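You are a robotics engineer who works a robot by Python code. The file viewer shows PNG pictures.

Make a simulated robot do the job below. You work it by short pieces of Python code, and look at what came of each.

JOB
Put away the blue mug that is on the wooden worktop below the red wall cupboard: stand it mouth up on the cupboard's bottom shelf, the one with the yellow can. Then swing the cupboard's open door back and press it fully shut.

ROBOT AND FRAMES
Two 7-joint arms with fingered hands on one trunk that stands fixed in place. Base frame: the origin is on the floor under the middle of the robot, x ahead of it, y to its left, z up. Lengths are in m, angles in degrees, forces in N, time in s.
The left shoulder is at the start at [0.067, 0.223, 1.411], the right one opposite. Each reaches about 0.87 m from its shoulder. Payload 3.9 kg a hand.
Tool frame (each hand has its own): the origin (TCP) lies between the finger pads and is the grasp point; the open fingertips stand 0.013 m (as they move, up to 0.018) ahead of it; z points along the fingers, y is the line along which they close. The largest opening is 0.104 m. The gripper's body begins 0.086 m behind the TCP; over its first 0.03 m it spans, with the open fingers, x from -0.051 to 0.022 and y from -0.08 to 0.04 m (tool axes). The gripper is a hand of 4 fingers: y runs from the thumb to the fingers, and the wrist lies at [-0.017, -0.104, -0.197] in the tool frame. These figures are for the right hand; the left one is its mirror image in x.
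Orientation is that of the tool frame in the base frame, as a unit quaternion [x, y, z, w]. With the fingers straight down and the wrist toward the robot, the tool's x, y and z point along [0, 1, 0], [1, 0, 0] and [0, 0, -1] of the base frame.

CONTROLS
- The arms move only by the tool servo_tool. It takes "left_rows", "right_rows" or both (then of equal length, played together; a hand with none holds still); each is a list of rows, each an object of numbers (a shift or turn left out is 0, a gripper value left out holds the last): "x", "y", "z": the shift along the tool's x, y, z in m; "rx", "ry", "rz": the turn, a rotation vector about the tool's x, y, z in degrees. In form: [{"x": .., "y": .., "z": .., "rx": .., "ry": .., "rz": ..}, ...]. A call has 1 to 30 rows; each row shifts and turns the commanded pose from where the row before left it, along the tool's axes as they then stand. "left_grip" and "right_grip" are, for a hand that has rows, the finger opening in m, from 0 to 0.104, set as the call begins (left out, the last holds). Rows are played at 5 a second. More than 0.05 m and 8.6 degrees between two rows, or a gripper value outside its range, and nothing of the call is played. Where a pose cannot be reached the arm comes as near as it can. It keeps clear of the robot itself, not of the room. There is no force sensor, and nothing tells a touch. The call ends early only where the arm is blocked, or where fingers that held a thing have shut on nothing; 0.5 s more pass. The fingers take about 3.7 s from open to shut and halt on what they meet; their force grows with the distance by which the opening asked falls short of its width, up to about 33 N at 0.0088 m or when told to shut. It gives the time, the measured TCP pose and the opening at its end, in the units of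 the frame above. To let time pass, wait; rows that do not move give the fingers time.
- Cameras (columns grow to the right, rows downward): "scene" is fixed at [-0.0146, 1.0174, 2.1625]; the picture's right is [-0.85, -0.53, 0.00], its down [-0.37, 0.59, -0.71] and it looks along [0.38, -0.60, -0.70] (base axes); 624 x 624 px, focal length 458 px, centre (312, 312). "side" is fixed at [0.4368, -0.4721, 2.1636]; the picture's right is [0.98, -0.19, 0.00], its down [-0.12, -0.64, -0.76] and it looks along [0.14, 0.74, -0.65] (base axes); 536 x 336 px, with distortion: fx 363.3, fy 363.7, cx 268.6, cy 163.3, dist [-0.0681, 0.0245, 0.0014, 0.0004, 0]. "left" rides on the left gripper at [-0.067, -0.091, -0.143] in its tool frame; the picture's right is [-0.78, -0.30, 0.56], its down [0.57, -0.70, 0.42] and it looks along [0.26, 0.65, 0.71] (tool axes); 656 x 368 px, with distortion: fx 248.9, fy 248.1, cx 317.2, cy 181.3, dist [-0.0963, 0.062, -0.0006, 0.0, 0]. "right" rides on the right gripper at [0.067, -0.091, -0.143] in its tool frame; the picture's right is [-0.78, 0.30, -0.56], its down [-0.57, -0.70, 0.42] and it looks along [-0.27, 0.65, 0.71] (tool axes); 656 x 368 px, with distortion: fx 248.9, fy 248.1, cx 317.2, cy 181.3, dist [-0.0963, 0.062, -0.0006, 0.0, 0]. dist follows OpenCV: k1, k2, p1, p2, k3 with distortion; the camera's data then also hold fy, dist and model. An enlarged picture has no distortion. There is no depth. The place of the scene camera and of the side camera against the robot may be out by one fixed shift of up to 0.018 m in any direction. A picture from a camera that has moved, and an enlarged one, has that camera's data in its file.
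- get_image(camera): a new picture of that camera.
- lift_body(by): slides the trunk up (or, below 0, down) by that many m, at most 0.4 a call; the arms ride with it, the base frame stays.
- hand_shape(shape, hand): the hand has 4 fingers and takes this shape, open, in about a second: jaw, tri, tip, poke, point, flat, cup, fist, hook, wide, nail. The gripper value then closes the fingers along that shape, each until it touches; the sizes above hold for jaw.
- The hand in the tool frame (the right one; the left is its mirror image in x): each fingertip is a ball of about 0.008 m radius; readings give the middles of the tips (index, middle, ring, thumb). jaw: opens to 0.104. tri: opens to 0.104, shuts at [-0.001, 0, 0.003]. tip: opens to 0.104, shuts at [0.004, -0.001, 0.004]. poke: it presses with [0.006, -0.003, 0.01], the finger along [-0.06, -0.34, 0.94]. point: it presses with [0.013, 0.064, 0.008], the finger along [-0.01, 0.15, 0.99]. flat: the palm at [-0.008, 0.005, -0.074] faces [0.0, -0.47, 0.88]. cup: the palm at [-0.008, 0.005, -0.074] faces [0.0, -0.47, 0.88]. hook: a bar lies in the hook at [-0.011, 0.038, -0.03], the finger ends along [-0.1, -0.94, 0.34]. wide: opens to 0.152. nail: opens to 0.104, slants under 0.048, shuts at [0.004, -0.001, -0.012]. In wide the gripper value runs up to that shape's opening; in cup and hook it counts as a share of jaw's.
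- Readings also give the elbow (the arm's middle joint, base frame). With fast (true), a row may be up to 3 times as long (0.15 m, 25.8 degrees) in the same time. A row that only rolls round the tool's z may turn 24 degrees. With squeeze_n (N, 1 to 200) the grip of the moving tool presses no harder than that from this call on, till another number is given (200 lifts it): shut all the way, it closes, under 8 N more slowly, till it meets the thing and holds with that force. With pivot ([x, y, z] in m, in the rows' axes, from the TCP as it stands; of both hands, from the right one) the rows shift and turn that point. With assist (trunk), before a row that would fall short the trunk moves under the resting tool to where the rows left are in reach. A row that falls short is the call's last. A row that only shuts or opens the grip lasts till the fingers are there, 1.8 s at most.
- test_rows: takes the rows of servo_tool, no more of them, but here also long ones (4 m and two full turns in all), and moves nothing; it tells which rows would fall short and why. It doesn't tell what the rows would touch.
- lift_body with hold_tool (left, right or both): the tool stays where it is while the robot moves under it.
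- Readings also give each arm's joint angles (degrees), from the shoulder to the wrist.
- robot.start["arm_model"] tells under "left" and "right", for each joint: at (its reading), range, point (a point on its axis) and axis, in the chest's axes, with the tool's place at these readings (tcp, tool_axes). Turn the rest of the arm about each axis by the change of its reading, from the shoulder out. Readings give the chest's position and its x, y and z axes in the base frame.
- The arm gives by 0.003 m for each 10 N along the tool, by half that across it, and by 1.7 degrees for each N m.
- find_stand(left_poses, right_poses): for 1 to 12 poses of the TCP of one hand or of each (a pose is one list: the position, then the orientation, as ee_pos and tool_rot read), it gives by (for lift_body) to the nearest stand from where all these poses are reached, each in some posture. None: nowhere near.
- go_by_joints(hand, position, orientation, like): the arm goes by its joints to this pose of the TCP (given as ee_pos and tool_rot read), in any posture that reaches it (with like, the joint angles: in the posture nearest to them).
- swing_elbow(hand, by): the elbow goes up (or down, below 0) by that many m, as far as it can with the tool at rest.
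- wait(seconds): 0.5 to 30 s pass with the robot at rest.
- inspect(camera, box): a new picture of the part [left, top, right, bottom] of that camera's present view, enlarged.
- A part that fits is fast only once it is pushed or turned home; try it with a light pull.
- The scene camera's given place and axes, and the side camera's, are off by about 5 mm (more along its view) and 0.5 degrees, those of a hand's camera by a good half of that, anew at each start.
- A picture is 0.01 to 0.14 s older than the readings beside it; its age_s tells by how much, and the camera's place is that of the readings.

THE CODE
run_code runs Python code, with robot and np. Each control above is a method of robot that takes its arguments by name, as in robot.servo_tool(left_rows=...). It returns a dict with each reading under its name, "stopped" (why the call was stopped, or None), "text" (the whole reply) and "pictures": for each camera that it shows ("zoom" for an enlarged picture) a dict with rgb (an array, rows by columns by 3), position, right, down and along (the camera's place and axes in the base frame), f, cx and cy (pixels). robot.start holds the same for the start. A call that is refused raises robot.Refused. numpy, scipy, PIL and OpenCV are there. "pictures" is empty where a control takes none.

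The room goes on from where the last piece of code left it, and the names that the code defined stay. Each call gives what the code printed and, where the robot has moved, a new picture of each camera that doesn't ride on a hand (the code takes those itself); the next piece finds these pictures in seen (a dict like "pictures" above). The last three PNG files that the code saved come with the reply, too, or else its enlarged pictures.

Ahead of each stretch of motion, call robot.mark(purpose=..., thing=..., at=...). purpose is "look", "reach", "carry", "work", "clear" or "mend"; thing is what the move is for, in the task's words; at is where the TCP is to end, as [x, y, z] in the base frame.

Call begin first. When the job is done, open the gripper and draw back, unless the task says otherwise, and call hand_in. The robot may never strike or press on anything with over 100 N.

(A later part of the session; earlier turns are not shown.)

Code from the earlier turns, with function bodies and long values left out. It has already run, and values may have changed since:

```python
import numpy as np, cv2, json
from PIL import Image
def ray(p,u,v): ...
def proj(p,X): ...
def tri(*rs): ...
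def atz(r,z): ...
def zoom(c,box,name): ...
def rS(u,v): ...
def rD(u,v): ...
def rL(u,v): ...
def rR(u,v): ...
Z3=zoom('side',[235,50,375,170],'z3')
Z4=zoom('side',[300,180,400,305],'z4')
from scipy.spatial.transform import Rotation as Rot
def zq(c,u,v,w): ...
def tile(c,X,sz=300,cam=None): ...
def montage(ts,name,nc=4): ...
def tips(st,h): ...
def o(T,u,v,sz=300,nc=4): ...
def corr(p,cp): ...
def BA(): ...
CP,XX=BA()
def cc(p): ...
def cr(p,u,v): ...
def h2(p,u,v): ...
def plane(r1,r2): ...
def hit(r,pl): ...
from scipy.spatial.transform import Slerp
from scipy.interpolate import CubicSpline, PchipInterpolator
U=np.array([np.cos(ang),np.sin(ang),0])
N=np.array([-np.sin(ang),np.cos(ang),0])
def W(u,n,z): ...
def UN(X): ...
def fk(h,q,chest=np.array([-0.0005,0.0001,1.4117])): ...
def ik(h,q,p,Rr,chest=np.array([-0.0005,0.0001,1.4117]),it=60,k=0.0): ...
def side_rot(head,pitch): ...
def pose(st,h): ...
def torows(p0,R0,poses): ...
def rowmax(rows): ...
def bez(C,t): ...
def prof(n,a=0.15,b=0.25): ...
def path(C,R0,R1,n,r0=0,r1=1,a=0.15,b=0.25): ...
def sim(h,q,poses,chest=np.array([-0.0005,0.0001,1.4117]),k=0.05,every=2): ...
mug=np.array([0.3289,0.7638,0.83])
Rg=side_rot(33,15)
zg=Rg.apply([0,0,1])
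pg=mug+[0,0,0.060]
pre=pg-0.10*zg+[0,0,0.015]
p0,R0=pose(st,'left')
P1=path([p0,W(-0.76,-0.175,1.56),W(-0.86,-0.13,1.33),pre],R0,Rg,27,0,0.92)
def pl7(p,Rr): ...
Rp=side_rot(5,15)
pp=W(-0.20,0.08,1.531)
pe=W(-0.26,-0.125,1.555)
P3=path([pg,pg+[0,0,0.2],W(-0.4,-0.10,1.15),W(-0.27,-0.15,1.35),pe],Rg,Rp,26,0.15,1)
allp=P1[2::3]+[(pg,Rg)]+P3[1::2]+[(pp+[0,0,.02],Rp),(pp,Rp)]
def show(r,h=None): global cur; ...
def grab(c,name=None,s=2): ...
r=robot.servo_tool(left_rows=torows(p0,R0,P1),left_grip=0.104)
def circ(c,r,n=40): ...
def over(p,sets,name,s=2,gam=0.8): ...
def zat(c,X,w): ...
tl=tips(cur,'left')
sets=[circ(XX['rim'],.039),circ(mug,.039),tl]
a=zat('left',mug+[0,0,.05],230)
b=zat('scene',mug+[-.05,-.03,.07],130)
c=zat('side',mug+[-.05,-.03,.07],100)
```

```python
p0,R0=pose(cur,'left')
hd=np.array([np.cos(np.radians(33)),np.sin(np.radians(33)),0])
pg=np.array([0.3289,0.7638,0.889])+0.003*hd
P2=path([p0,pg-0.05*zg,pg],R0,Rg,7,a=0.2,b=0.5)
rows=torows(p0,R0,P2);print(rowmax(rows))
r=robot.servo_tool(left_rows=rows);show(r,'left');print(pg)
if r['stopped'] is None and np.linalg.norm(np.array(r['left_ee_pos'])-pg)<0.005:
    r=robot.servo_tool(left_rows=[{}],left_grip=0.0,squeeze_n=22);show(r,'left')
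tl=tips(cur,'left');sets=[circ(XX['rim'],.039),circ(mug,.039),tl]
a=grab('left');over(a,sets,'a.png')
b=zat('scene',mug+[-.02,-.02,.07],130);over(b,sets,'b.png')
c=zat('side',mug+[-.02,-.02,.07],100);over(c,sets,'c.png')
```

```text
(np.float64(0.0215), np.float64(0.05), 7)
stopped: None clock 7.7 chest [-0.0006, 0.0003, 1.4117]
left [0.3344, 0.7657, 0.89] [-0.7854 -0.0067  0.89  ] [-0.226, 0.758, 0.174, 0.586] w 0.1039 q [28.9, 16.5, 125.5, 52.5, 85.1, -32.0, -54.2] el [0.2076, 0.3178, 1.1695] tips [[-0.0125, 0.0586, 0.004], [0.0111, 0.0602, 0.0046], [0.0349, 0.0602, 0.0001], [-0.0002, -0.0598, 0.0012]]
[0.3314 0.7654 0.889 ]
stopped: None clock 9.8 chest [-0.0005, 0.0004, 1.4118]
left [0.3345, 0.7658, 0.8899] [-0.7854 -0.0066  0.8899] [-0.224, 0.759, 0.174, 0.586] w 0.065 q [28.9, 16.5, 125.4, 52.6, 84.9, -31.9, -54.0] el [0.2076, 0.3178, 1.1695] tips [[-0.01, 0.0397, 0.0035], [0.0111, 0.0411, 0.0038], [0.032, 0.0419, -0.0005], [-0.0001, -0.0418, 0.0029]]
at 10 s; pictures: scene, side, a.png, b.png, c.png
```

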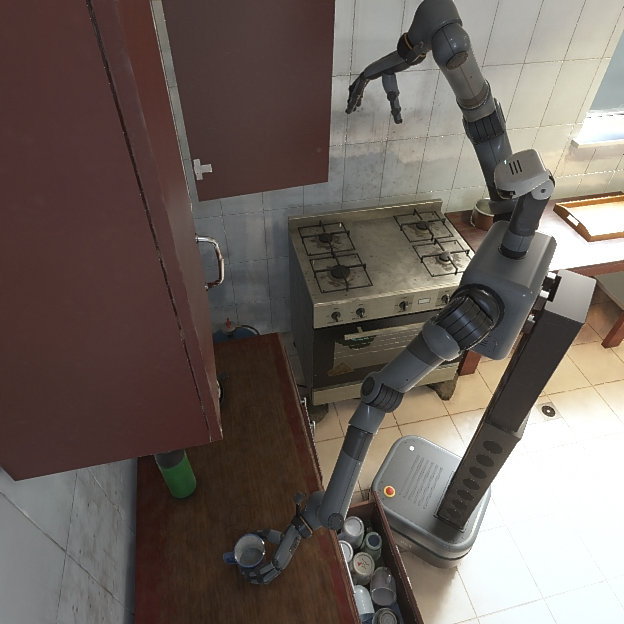

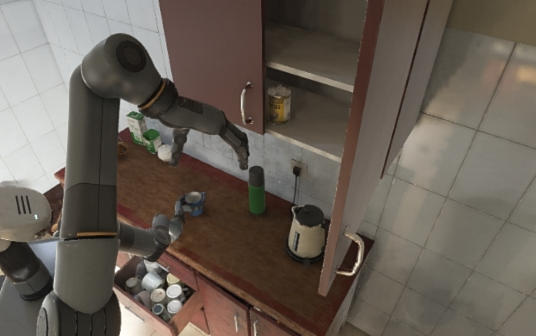

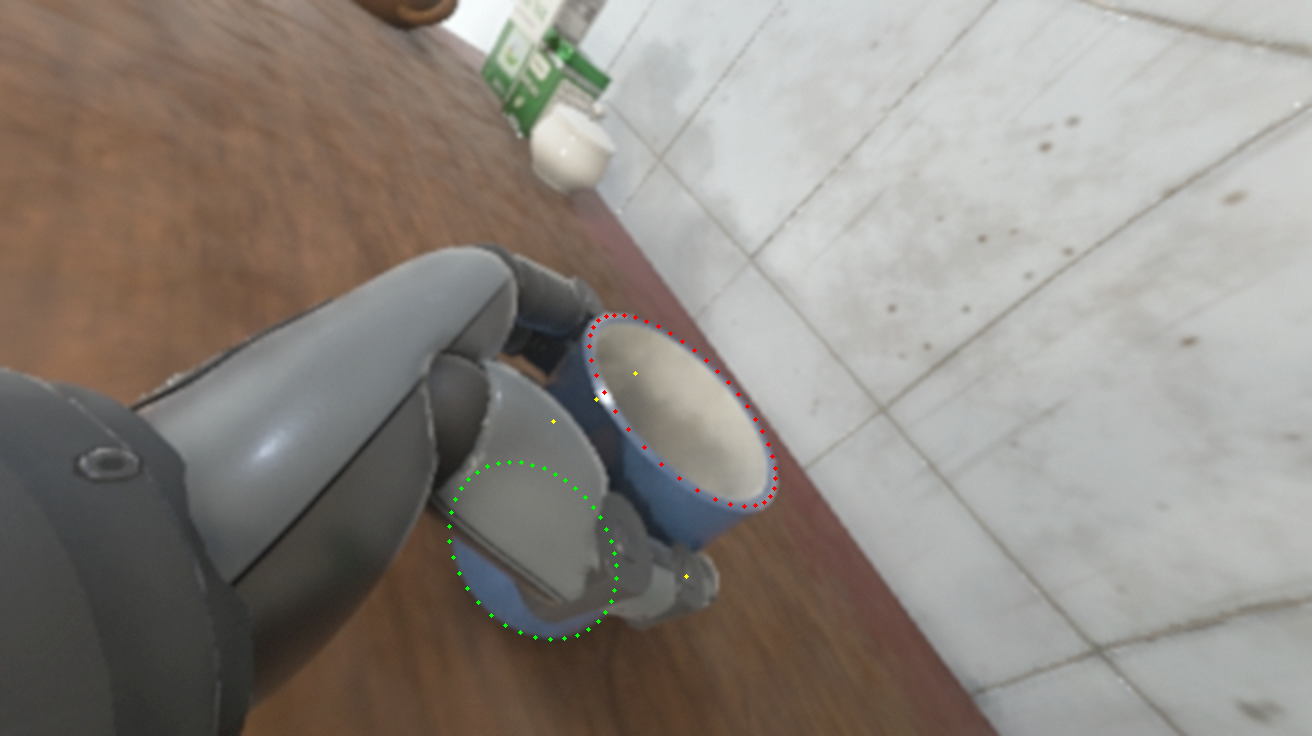

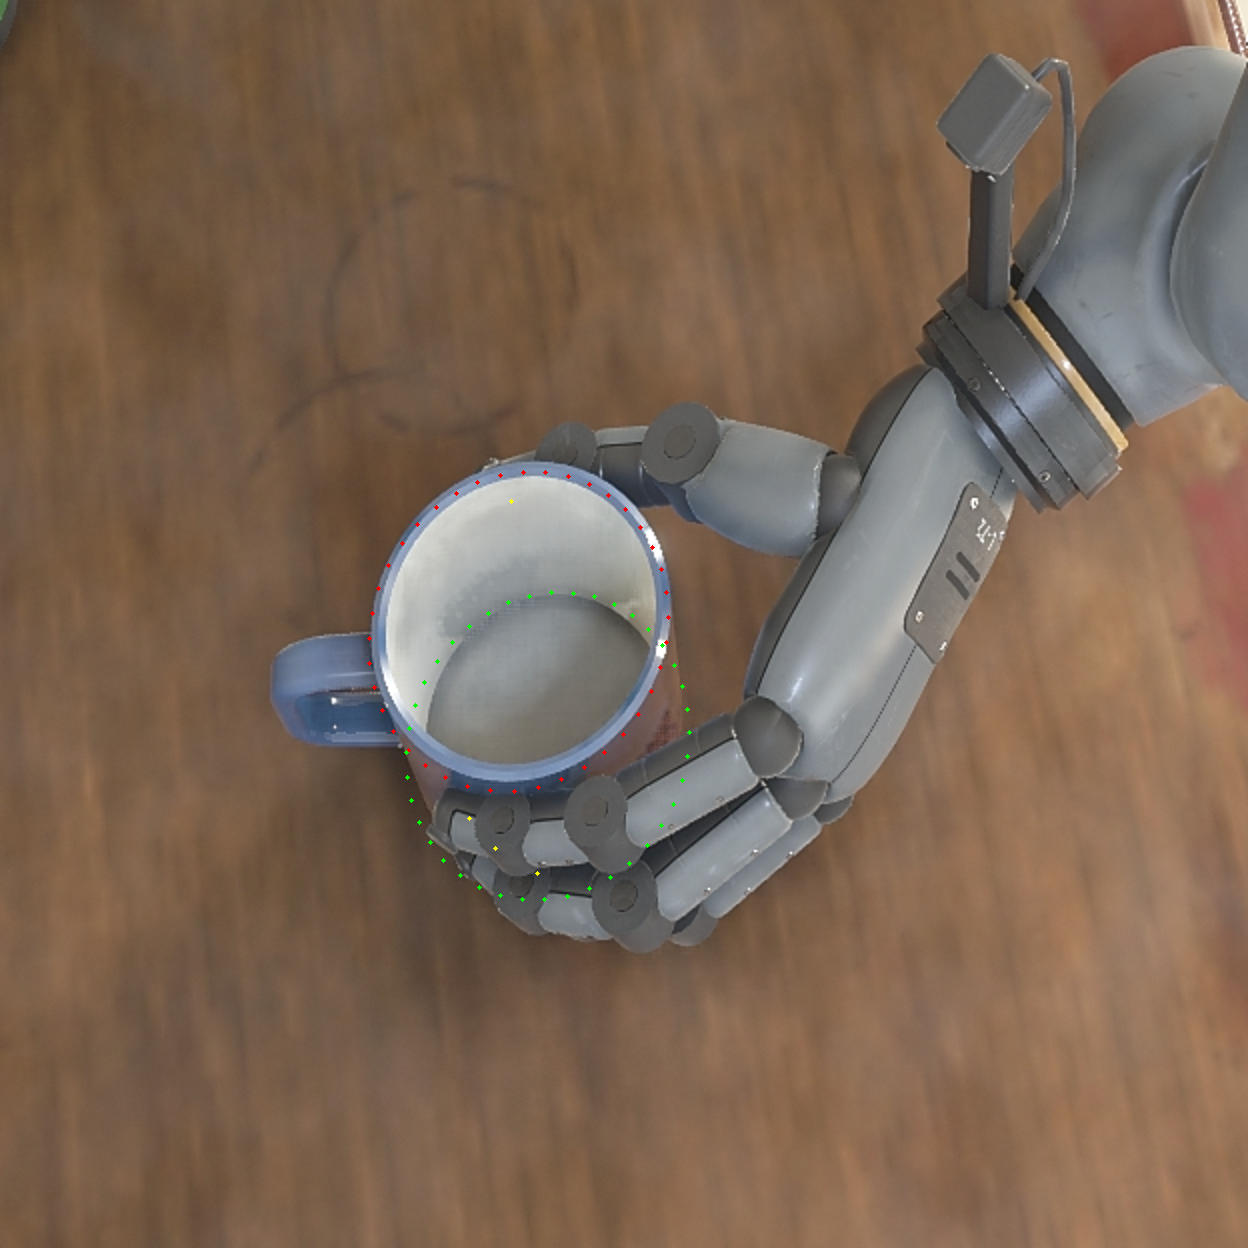

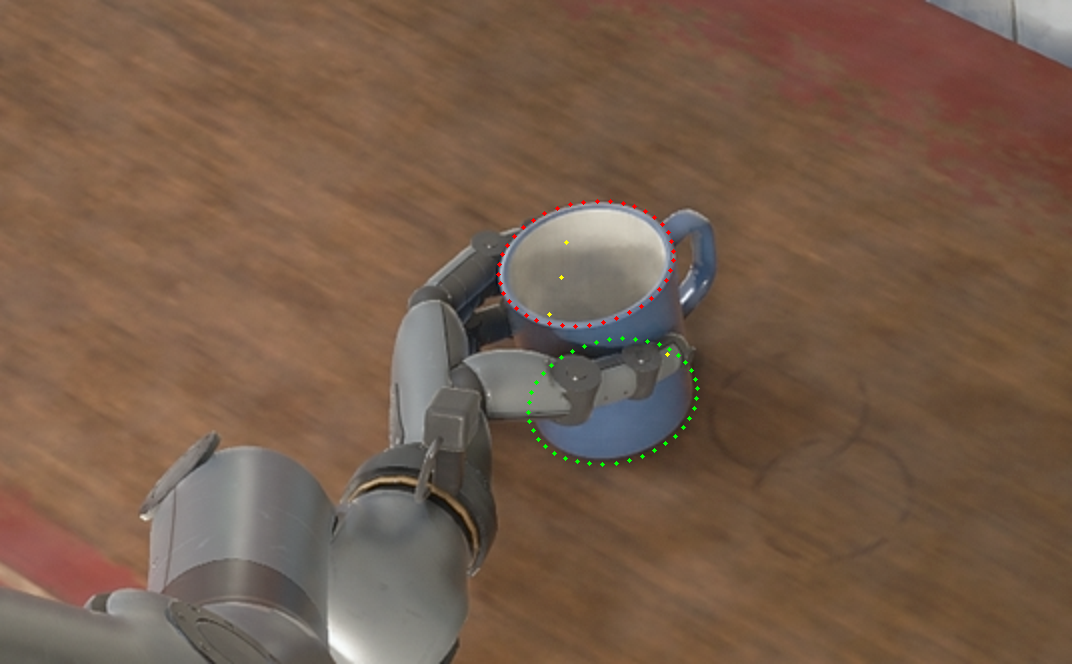

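```python
pG,RG=pose(cur,'left')
mugT=[RG.inv().apply(s-pG) for s in [circ(XX['rim']+[0.0005,-0.001,0],.039),circ(mug+[0.0005,-0.001,0],.037)]]
Lg=grab('left')
dR=Rot.from_euler('z',5-33,degrees=True);Rp=dR*RG
pe=W(-0.255,-0.115,1.557)
P3=path([pG,pG+[0,0,0.22],W(-0.42,-0.08,1.15),W(-0.265,-0.14,1.33),pe],RG,Rp,28,0.12,0.95)
rows=torows(pG,RG,P3);print(rowmax(rows))
t=robot.test_rows(left_rows=rows+torows(pe,Rp,[(W(-0.2,0.088,1.55),Rp),(W(-0.2,0.088,1.528),Rp)]));print(t['text'])
if t['text'].startswith('every row'):
    robot.mark(purpose='carry',thing='blue mug',at=[float(x) for x in W(-0.2,0.088,1.531)])
    r=robot.servo_tool(left_rows=rows);show(r,'left');print(pe,Rp.as_quat())
    p,Rr=pose(cur,'left');sets=[Rr.apply(s)+p for s in mugT]+[tips(cur,'left')]
    a=grab('left');over(a,sets,'a.png')
    b=grab('right');over(b,sets,'b.png')
    c=zat('side',p,150);over(c,sets,'c.png')
```

```text
(np.float64(0.0382), np.float64(1.43), 28)
every row is in reach
left fingertips at the last pose, as now bent (base frame): [[0.821, 0.467, 1.538], [0.816, 0.468, 1.518], [0.806, 0.467, 1.498], [0.825, 0.385, 1.529]]
stopped: None clock 16.6 chest [-0.0001, -0.0001, 1.412]
left [0.6356, 0.3198, 1.5579] [-0.258  -0.1136  1.5579] [-0.035, 0.792, 0.025, 0.609] w 0.0654 q [52.4, 12.1, 15.2, 119.3, 143.5, 96.7, -92.5] el [0.3342, 0.248, 1.2665] tips [[-0.01, 0.0397, 0.0035], [0.0111, 0.0411, 0.0038], [0.032, 0.0419, -0.0005], [-0.0001, -0.0418, 0.0029]]
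[0.6368 0.3167 1.557 ] [-0.0337  0.7907  0.0271  0.6107]
at 17 s; pictures: scene, side, a.png, b.png, c.png
```

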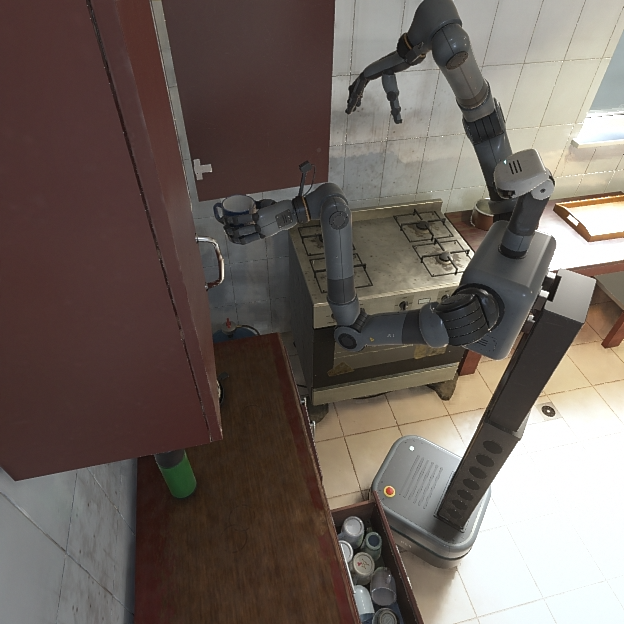

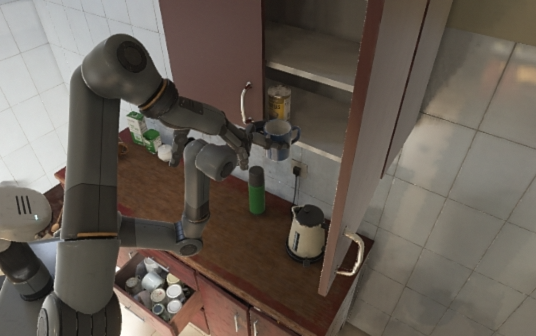

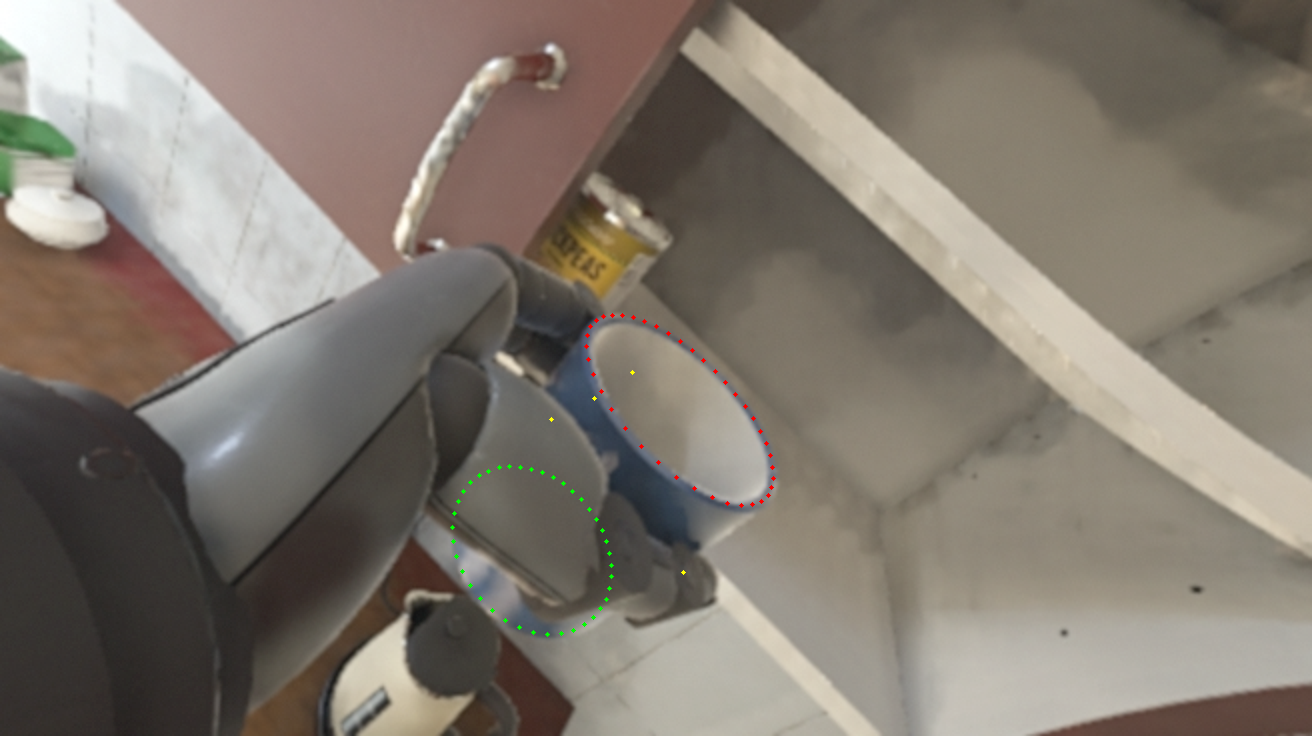

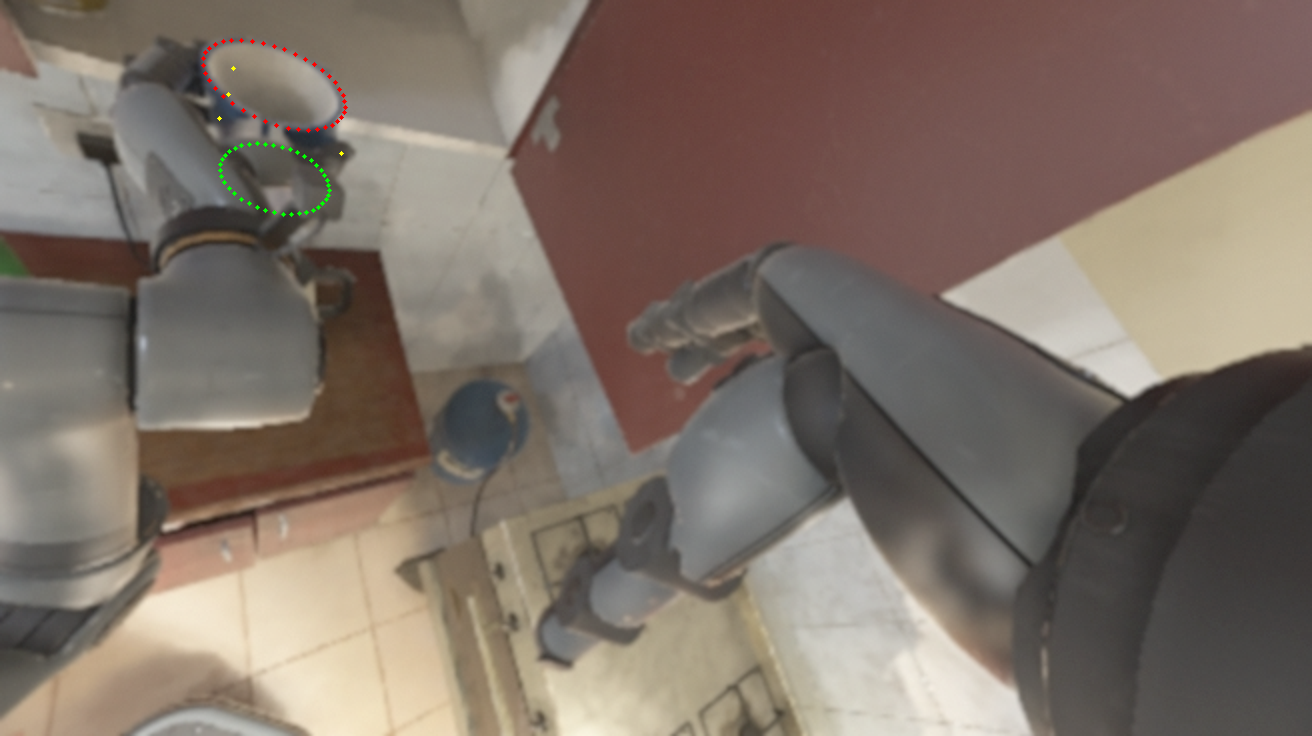

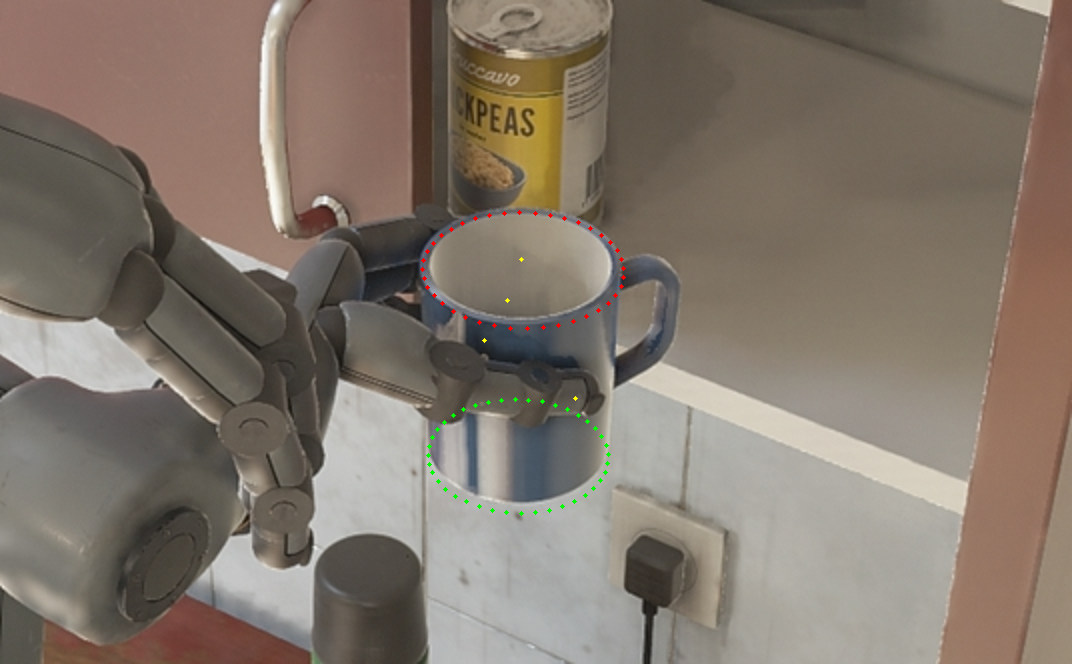

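```python
def line(a,b,n=20):return np.linspace(np.array(a,float),np.array(b,float),n)
shelf=[line(W(-0.38,0,1.471),W(0,0,1.471)),line(W(0,0,1.471),W(0,0.293,1.471)),line(W(-.38,0.293,1.471),W(0,0.293,1.471)),line(W(-.38,0.023,1.68),W(0,0.023,1.68))]
a=robot.inspect(camera='left',box=[320,200,560,368])['pictures']['zoom'];over(a,shelf,'a.png')
print(UN(XX['F']))
b=zat('scene',[0.40,0.70,0.83],104);over(b,[],'b.png',gam=0.6)
c=zat('side',[0.40,0.70,0.83],89);over(c,[],'c.png',gam=0.6)
```

```text
[0.0113 0.2987 0.8319]
at 17 s; pictures: a.png, b.png, c.png
```

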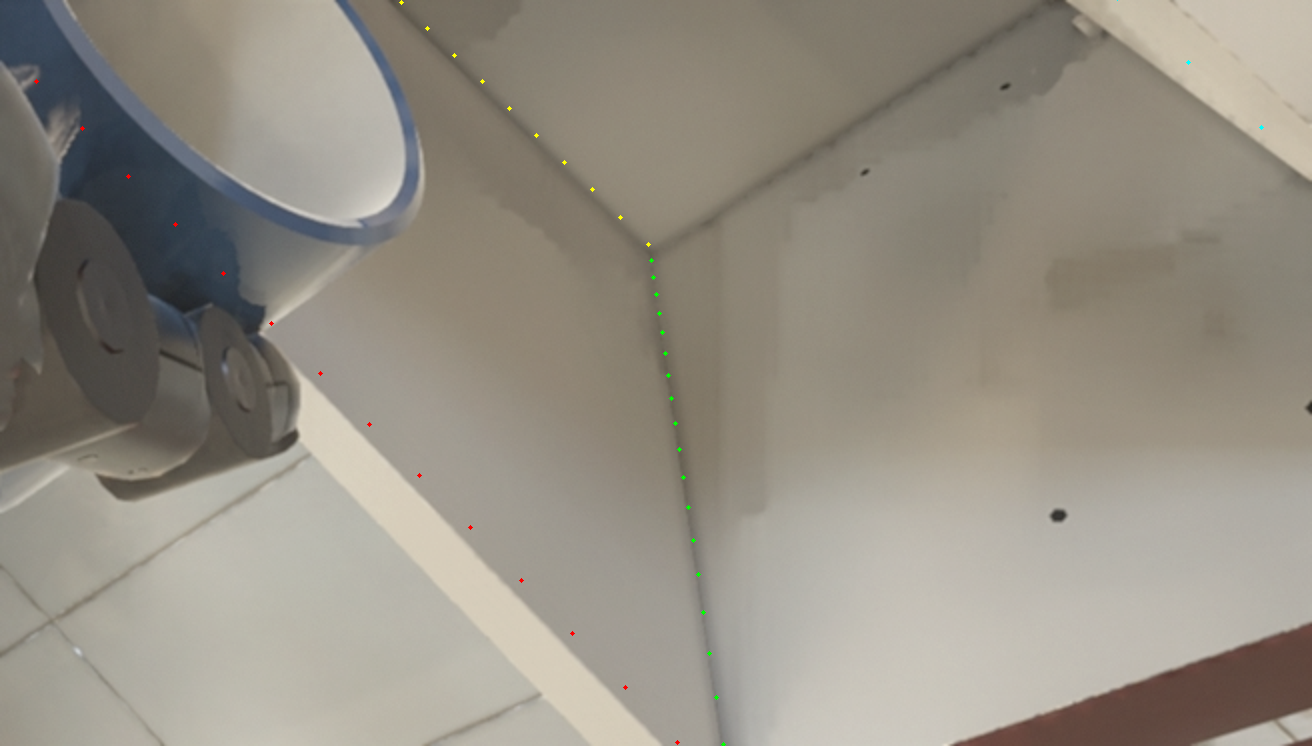

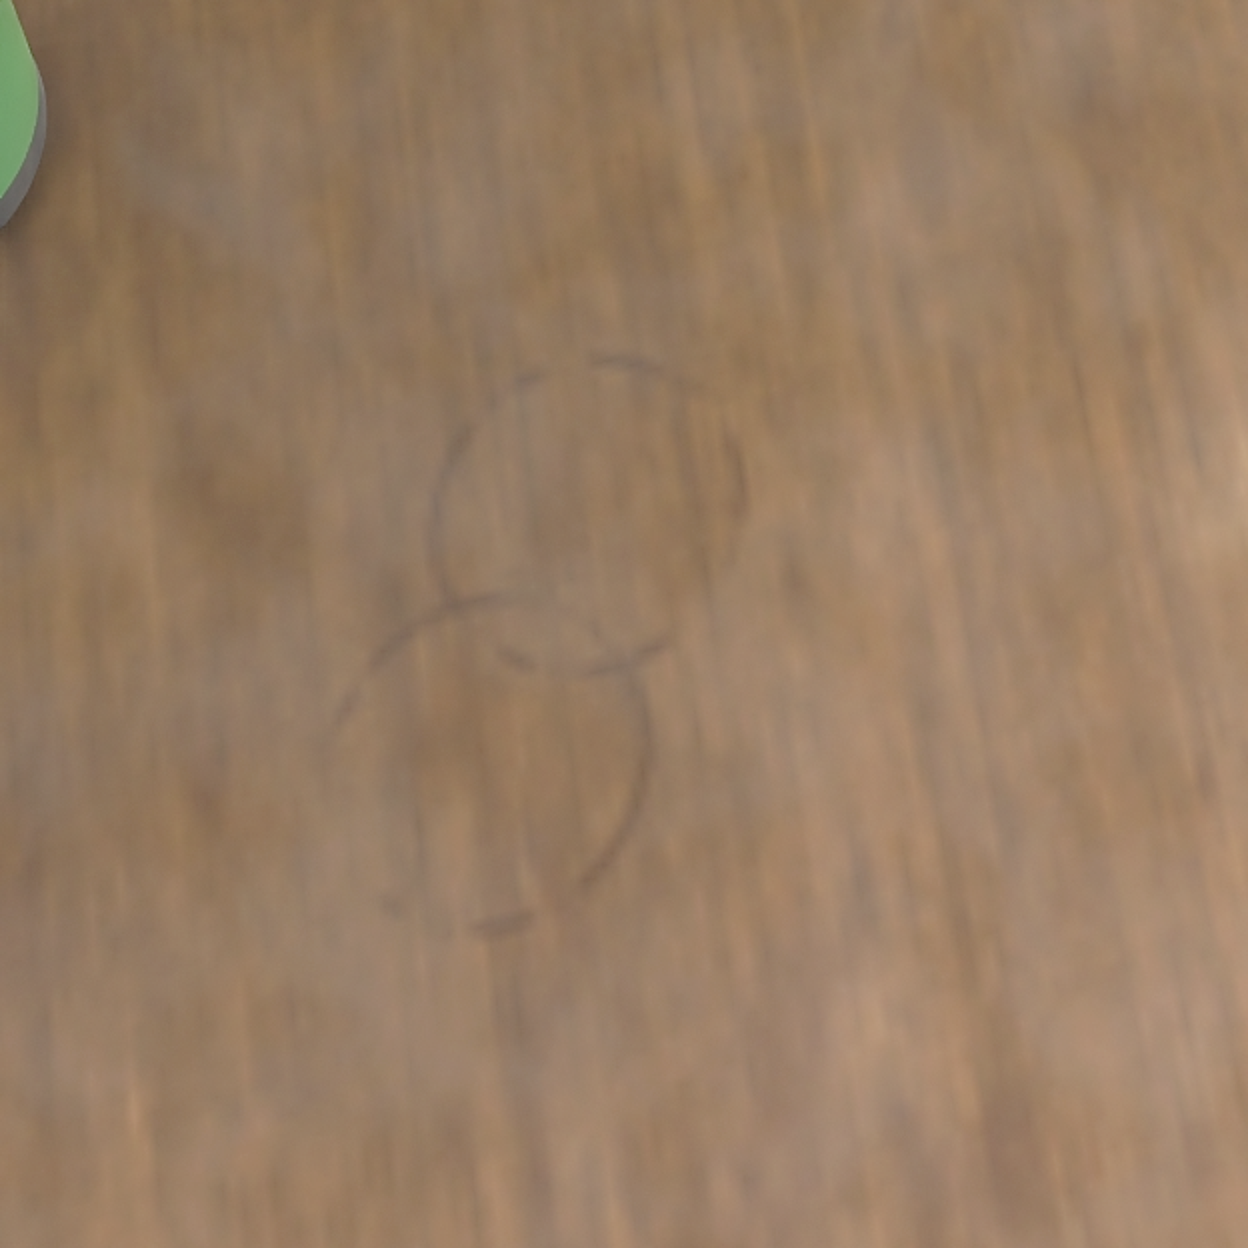

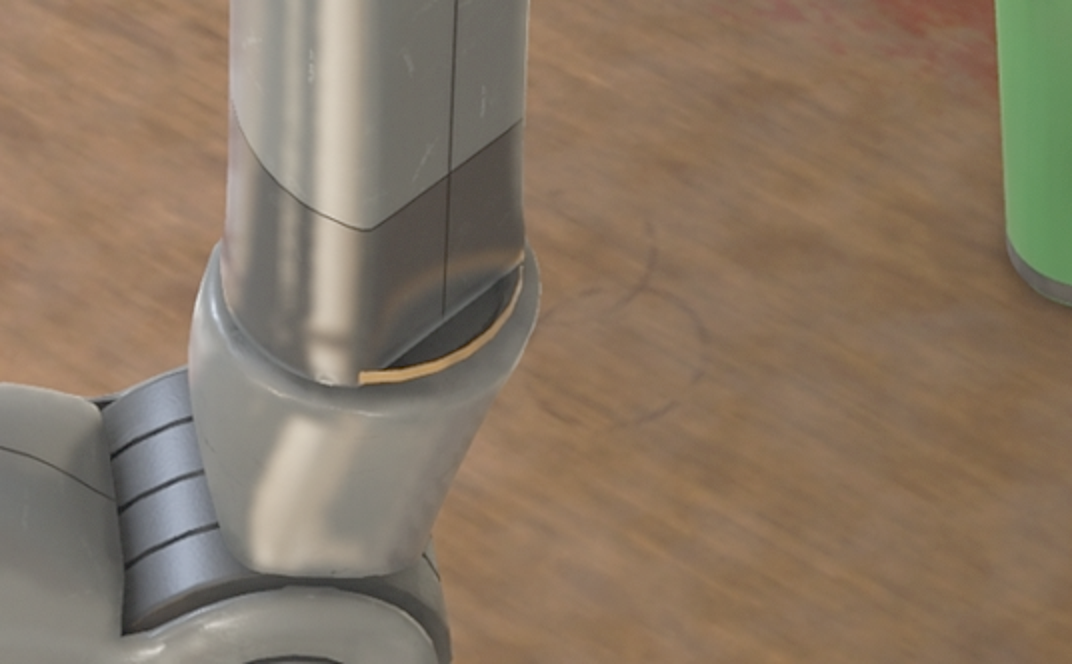

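```python
print('worktop',tri(ray(b,455/2-.25,607/2-.25),ray(c,638/2-.25,289/2-.25)))
pp=W(-0.195,0.090,1.528)
P4=path([pe,W(-0.215,0.02,1.557),W(-0.195,0.090,1.560),W(-0.195,0.090,1.548),pp+[0,0,0.006]],Rp,Rp,11,a=0.2,b=0.5)+[(pp+[0,0,0.003],Rp),(pp,Rp)]
print(UN([q for q,_ in P4]))
rows=torows(pe,Rp,P4);print(rowmax(rows))
t=robot.test_rows(left_rows=rows);print(t['text'])
if t['text'].startswith('every row'):
    r=robot.servo_tool(left_rows=rows);show(r,'left');print(pp,Rp.as_quat())
    p,Rr=pose(cur,'left');sets=[Rr.apply(s)+p for s in mugT]+[tips(cur,'left')]
    print('model bottom z',sets[1][:,2].min(),sets[1][:,2].max())
    a=zat('left',p,260);over(a,sets,'a.png')
    b=grab('right');over(b,sets,'b.png')
    c=zat('side',p,100);over(c,sets,'c.png',gam=.6)
```

```text
worktop (array([0.4375, 0.7181, 0.8306]), [0.0006, 0.0006])
[[-0.2516 -0.1037  1.557 ]
 [-0.2456 -0.0832  1.5571]
 [-0.2376 -0.0562  1.5571]
 [-0.2297 -0.0293  1.5572]
 [-0.2218 -0.0023  1.5571]
 [-0.2139  0.0246  1.5566]
 [-0.2072  0.0476  1.5556]
 [-0.2017  0.0666  1.5535]
 [-0.1975  0.0813  1.5495]
 [-0.1952  0.0892  1.5416]
 [-0.195   0.09    1.534 ]
 [-0.195   0.09    1.531 ]
 [-0.195   0.09    1.528 ]]
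(np.float64(0.0281), np.float64(0.0), 13)
every row is in reach
left fingertips at the last pose, as now bent (base frame): [[0.826, 0.465, 1.538], [0.821, 0.466, 1.518], [0.811, 0.465, 1.498], [0.83, 0.383, 1.529]]
stopped: None clock 20.4 chest [0.0021, 0.0006, 1.4104]
left [0.8222, 0.4243, 1.5303] [-0.1982  0.0917  1.5303] [-0.035, 0.792, 0.025, 0.609] w 0.0649 q [67.0, 20.1, 25.9, 70.1, 144.9, 64.0, -81.6] el [0.3652, 0.2703, 1.3468] tips [[-0.01, 0.0397, 0.0035], [0.0111, 0.0411, 0.0038], [0.032, 0.0419, -0.0005], [-0.0012, -0.0415, 0.0029]]
[0.8233 0.4209 1.528 ] [-0.0337  0.7907  0.0271  0.6107]
model bottom z 1.4701872458513543 1.4706664647506358
at 20 s; pictures: scene, side, a.png, b.png, c.png
```

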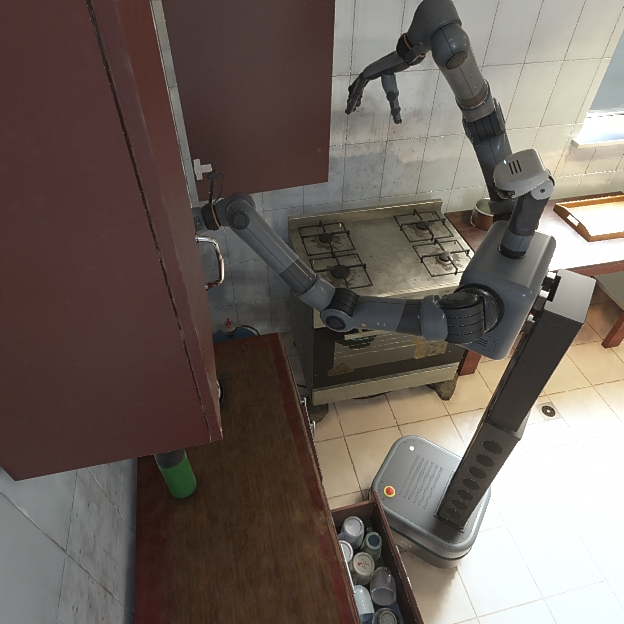

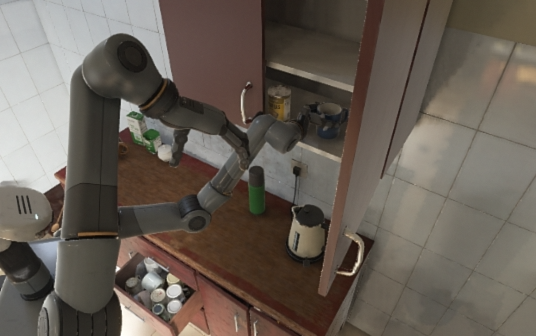

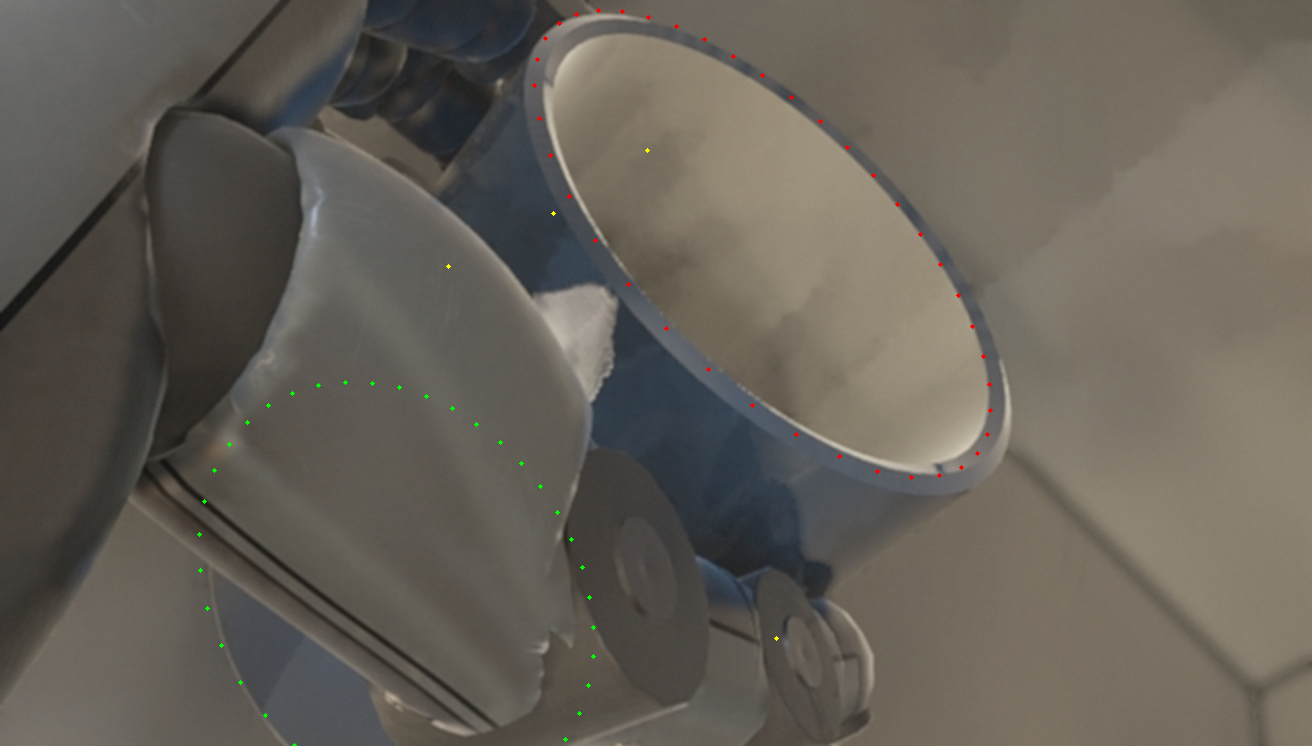

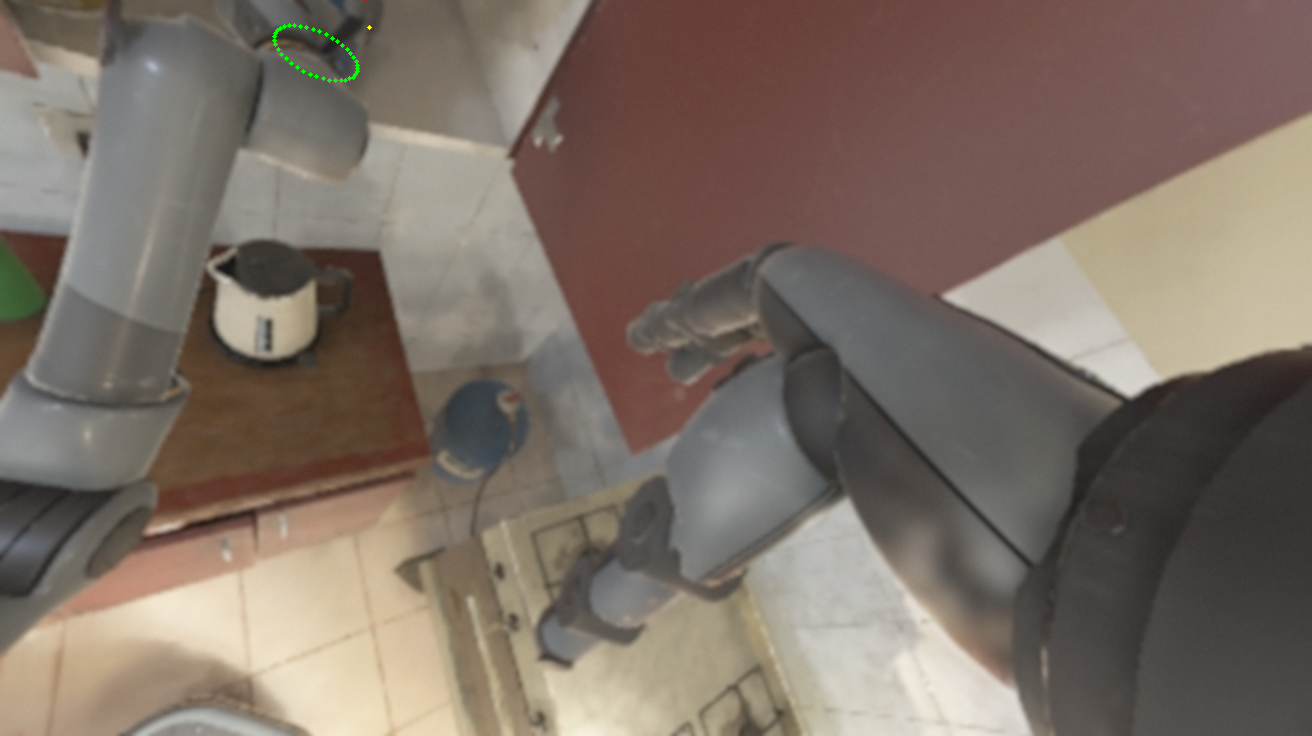

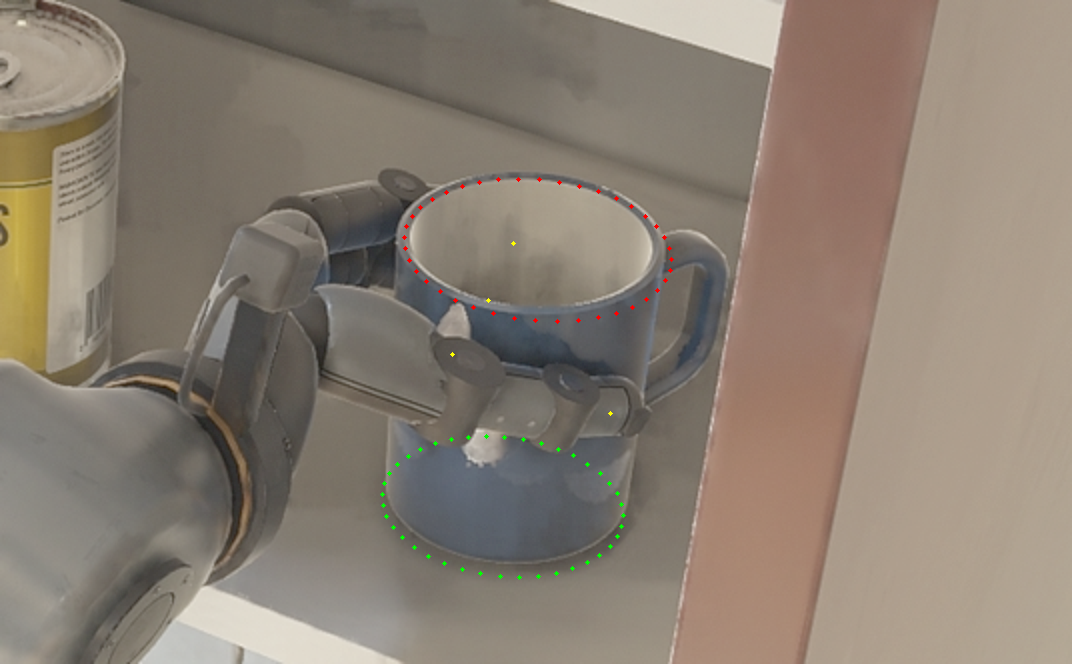

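```python
hb=np.array([np.cos(np.radians(5)),np.sin(np.radians(5)),0])
park=W(-0.39,-0.115,1.23)
def spl(pts,R0,R1,n,r0=0,r1=1,a=0.15,b=0.25):
    pts=np.array(pts);d=np.r_[0,np.cumsum(np.linalg.norm(np.diff(pts,axis=0),axis=1))];d/=d[-1]
    cs=CubicSpline(d,pts,bc_type='natural');sl=Slerp([0,1],Rot.concatenate([R0,R1]))
    return [(cs(f),sl(np.clip((f-r0)/(r1-r0),0,1))) for f in prof(n,a,b)]
P5=spl([pp,pp-0.03*hb+[0,0,.004],pp-0.06*hb+0.002*U+[0,0,.008],W(-0.255,-0.02,1.54),W(-0.268,-0.09,1.525),W(-0.285,-0.125,1.44),W(-0.33,-0.122,1.33),park],Rp,Rp,19,a=0.3,b=0.2)
print(UN([q for q,_ in P5]))
rows=torows(pp,Rp,P5);print(rowmax(rows))
t=robot.test_rows(left_rows=rows);print(t['text'])
if t['text'].startswith('every row'):
    robot.mark(purpose='clear',thing='blue mug',at=[float(x) for x in park])
    r=robot.servo_tool(left_rows=[{}],left_grip=0.104);show(r,'left')
    if r['left_gripper_width']>0.098:
        r=robot.servo_tool(left_rows=rows);show(r)
    c=zat('side',W(-0.25,0.08,1.53),130);over(c,[],'c.png',gam=.6)
    b=grab('right','b.png')
```

```text
[[-0.202   0.0818  1.5294]
 [-0.212   0.0702  1.5315]
 [-0.2246  0.0548  1.5343]
 [-0.2376  0.0346  1.5373]
 [-0.2481  0.0079  1.5394]
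 [-0.2562 -0.0259  1.5399]
 [-0.2627 -0.0614  1.5367]
 [-0.2683 -0.0914  1.5239]
 [-0.2736 -0.111   1.4979]
 [-0.2798 -0.1216  1.4636]
 [-0.2882 -0.126   1.4278]
 [-0.2995 -0.1267  1.3945]
 [-0.313  -0.125   1.3631]
 [-0.3284 -0.1223  1.3329]
 [-0.3452 -0.1198  1.3032]
 [-0.3617 -0.1178  1.2755]
 [-0.3749 -0.1165  1.2541]
 [-0.3844 -0.1155  1.239 ]
 [-0.39   -0.115   1.23  ]]
(np.float64(0.037), np.float64(0.0), 19)
every row is in reach
left fingertips at the last pose, as now bent (base frame): [[0.543, 0.453, 1.241], [0.537, 0.454, 1.221], [0.528, 0.454, 1.2], [0.547, 0.371, 1.233]]
stopped: None clock 23.2 chest [0.0014, 0.0006, 1.411]
left [0.8227, 0.4245, 1.5307] [-0.198   0.0922  1.5307] [-0.035, 0.792, 0.025, 0.609] w 0.0959 q [67.2, 20.2, 26.0, 69.6, 144.8, 63.8, -81.5] el [0.3641, 0.2749, 1.3476] tips [[-0.0121, 0.0582, 0.0038], [0.0116, 0.0595, 0.0048], [0.0355, 0.0597, -0.0005], [0.0009, -0.0596, 0.0013]]
at 25 s; pictures: scene, side, c.png, b.png
```

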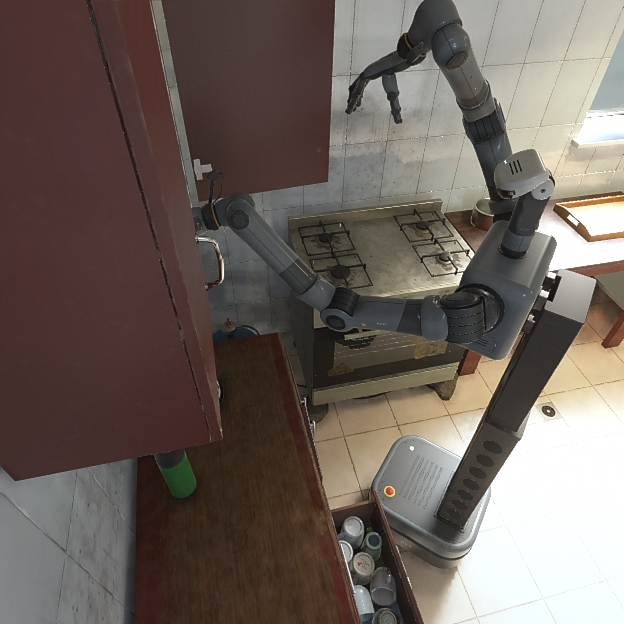

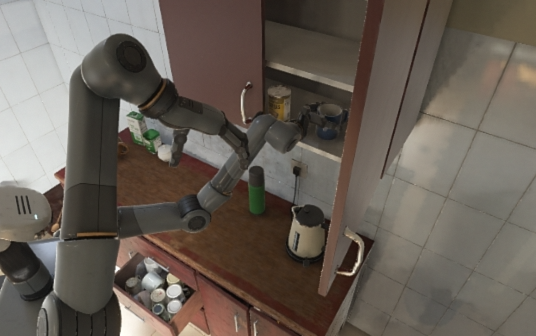

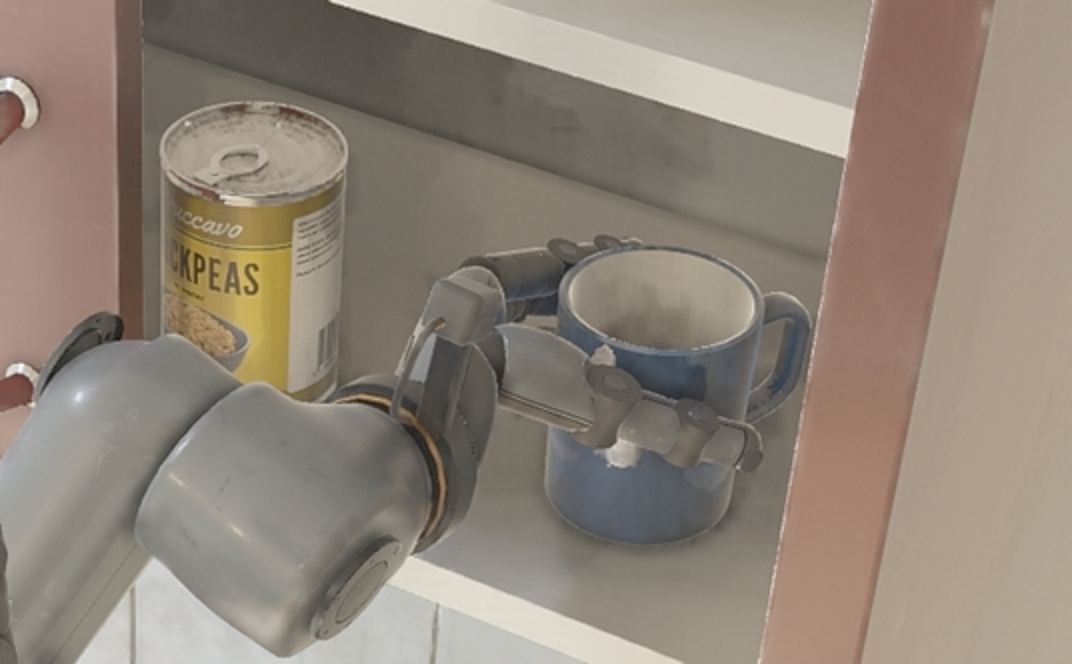

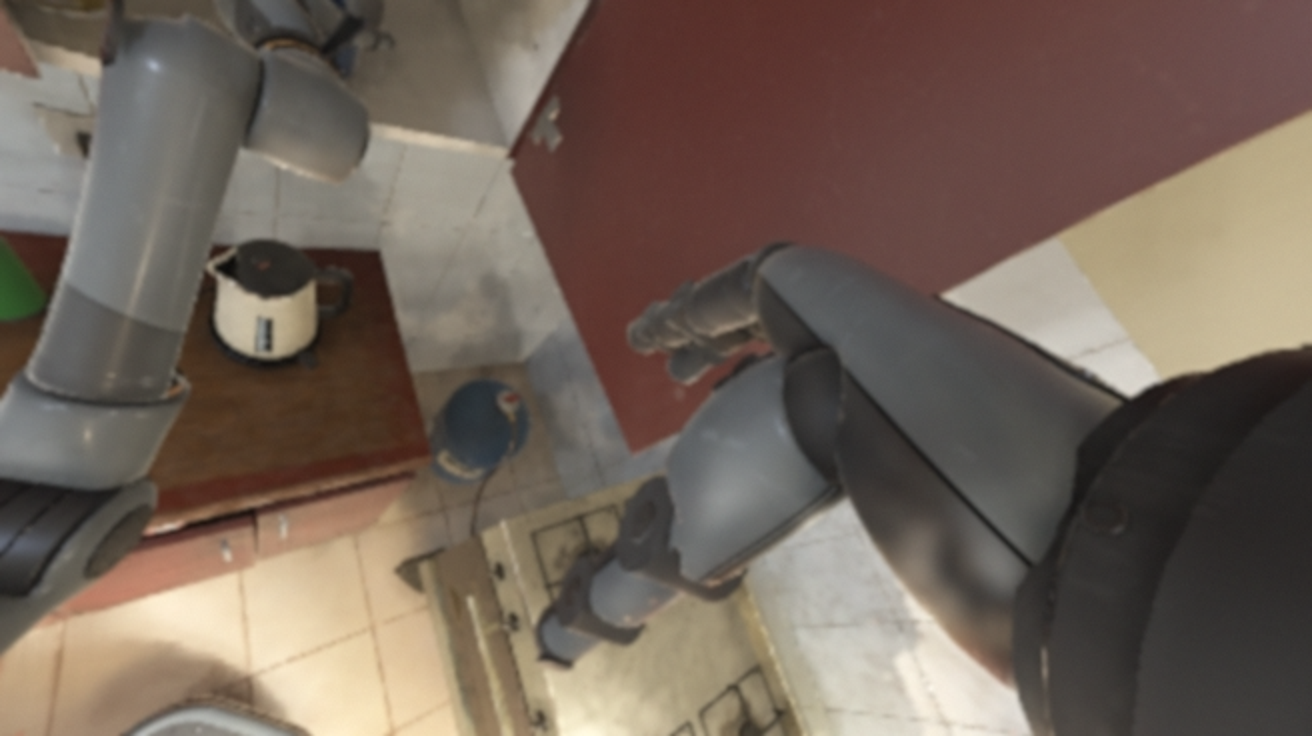

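```python
r=robot.servo_tool(left_rows=rows);show(r)
c=zat('side',W(-0.25,0.08,1.53),130);over(c,[],'c.png',gam=.6)
b=grab('right','b.png')
Hh=np.array([0.018,-0.019])
def door(r_,th,z,off=0):
    t=np.radians(th);q=Hh+r_*np.array([-np.cos(t),-np.sin(t)])+off*np.array([np.sin(t),-np.cos(t)]);return W(q[0],q[1],z)
def dcoord(X,th):
    t=np.radians(th);q=UN(X);d=q[:2]-Hh;return np.array([d@[-np.cos(t),-np.sin(t)],d@[np.sin(t),-np.cos(t)],q[2]])
th0=np.degrees(np.arctan2(0.4158-0.019,-(0.0486-0.018)));print(th0)
plo=(door(0,th0,1.5),door(0,th0,1.5,1)-door(0,th0,1.5))
for uv in[(256,133),(234,235)]:print('mount',dcoord(hit(cr(Z4,*uv),plo),th0))
plc=(W(0,-0.018,0),N)
for uv in[(114,100),(118,196)]:print('left mount',UN(hit(cr(Z3,*uv),plc)))
plh=(door(0.35,th0,1.5),door(1,th0,1.5)-door(0,th0,1.5))
for uv in[(303,172),(292,228)]:print('handle outer',dcoord(hit(cr(Z4,*uv),plh),th0))
```

```text
stopped: None clock 31.2 chest [0.001, 0.0005, 1.4106]
left [0.5401, 0.4135, 1.2336] [-0.3918 -0.1138  1.2336] [-0.035, 0.791, 0.025, 0.61] w 0.0959 q [-12.1, 12.1, 15.9, 134.3, 155.1, 58.0, -63.9] el [0.0299, 0.2926, 1.1277] tips [[-0.0121, 0.0582, 0.0038], [0.0116, 0.0595, 0.0048], [0.0355, 0.0597, -0.0005], [0.0009, -0.0596, 0.0013]]
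right [0.4367, 0.0365, 1.7457] [-0.2013 -0.4551  1.7457] [0.707, 0.707, 0.001, -0.001] w 0.1037 q [142.9, 36.3, -62.1, 62.6, 98.3, -114.8, 62.1] el [0.2418, -0.2089, 1.6902] tips [[0.0117, 0.0594, 0.0035], [-0.0107, 0.0597, 0.0042], [-0.0346, 0.0602, -0.0006], [-0.0001, -0.0595, 0.0]]
94.40974713160061
mount [0.3369 0.     1.6084]
mount [0.3317 0.     1.468 ]
left mount [-0.4304 -0.018   1.6225]
left mount [-0.4294 -0.018   1.4953]
handle outer [0.35   0.0408 1.6039]
handle outer [0.35   0.0445 1.5362]
at 33 s; pictures: scene, side, c.png, b.png
```

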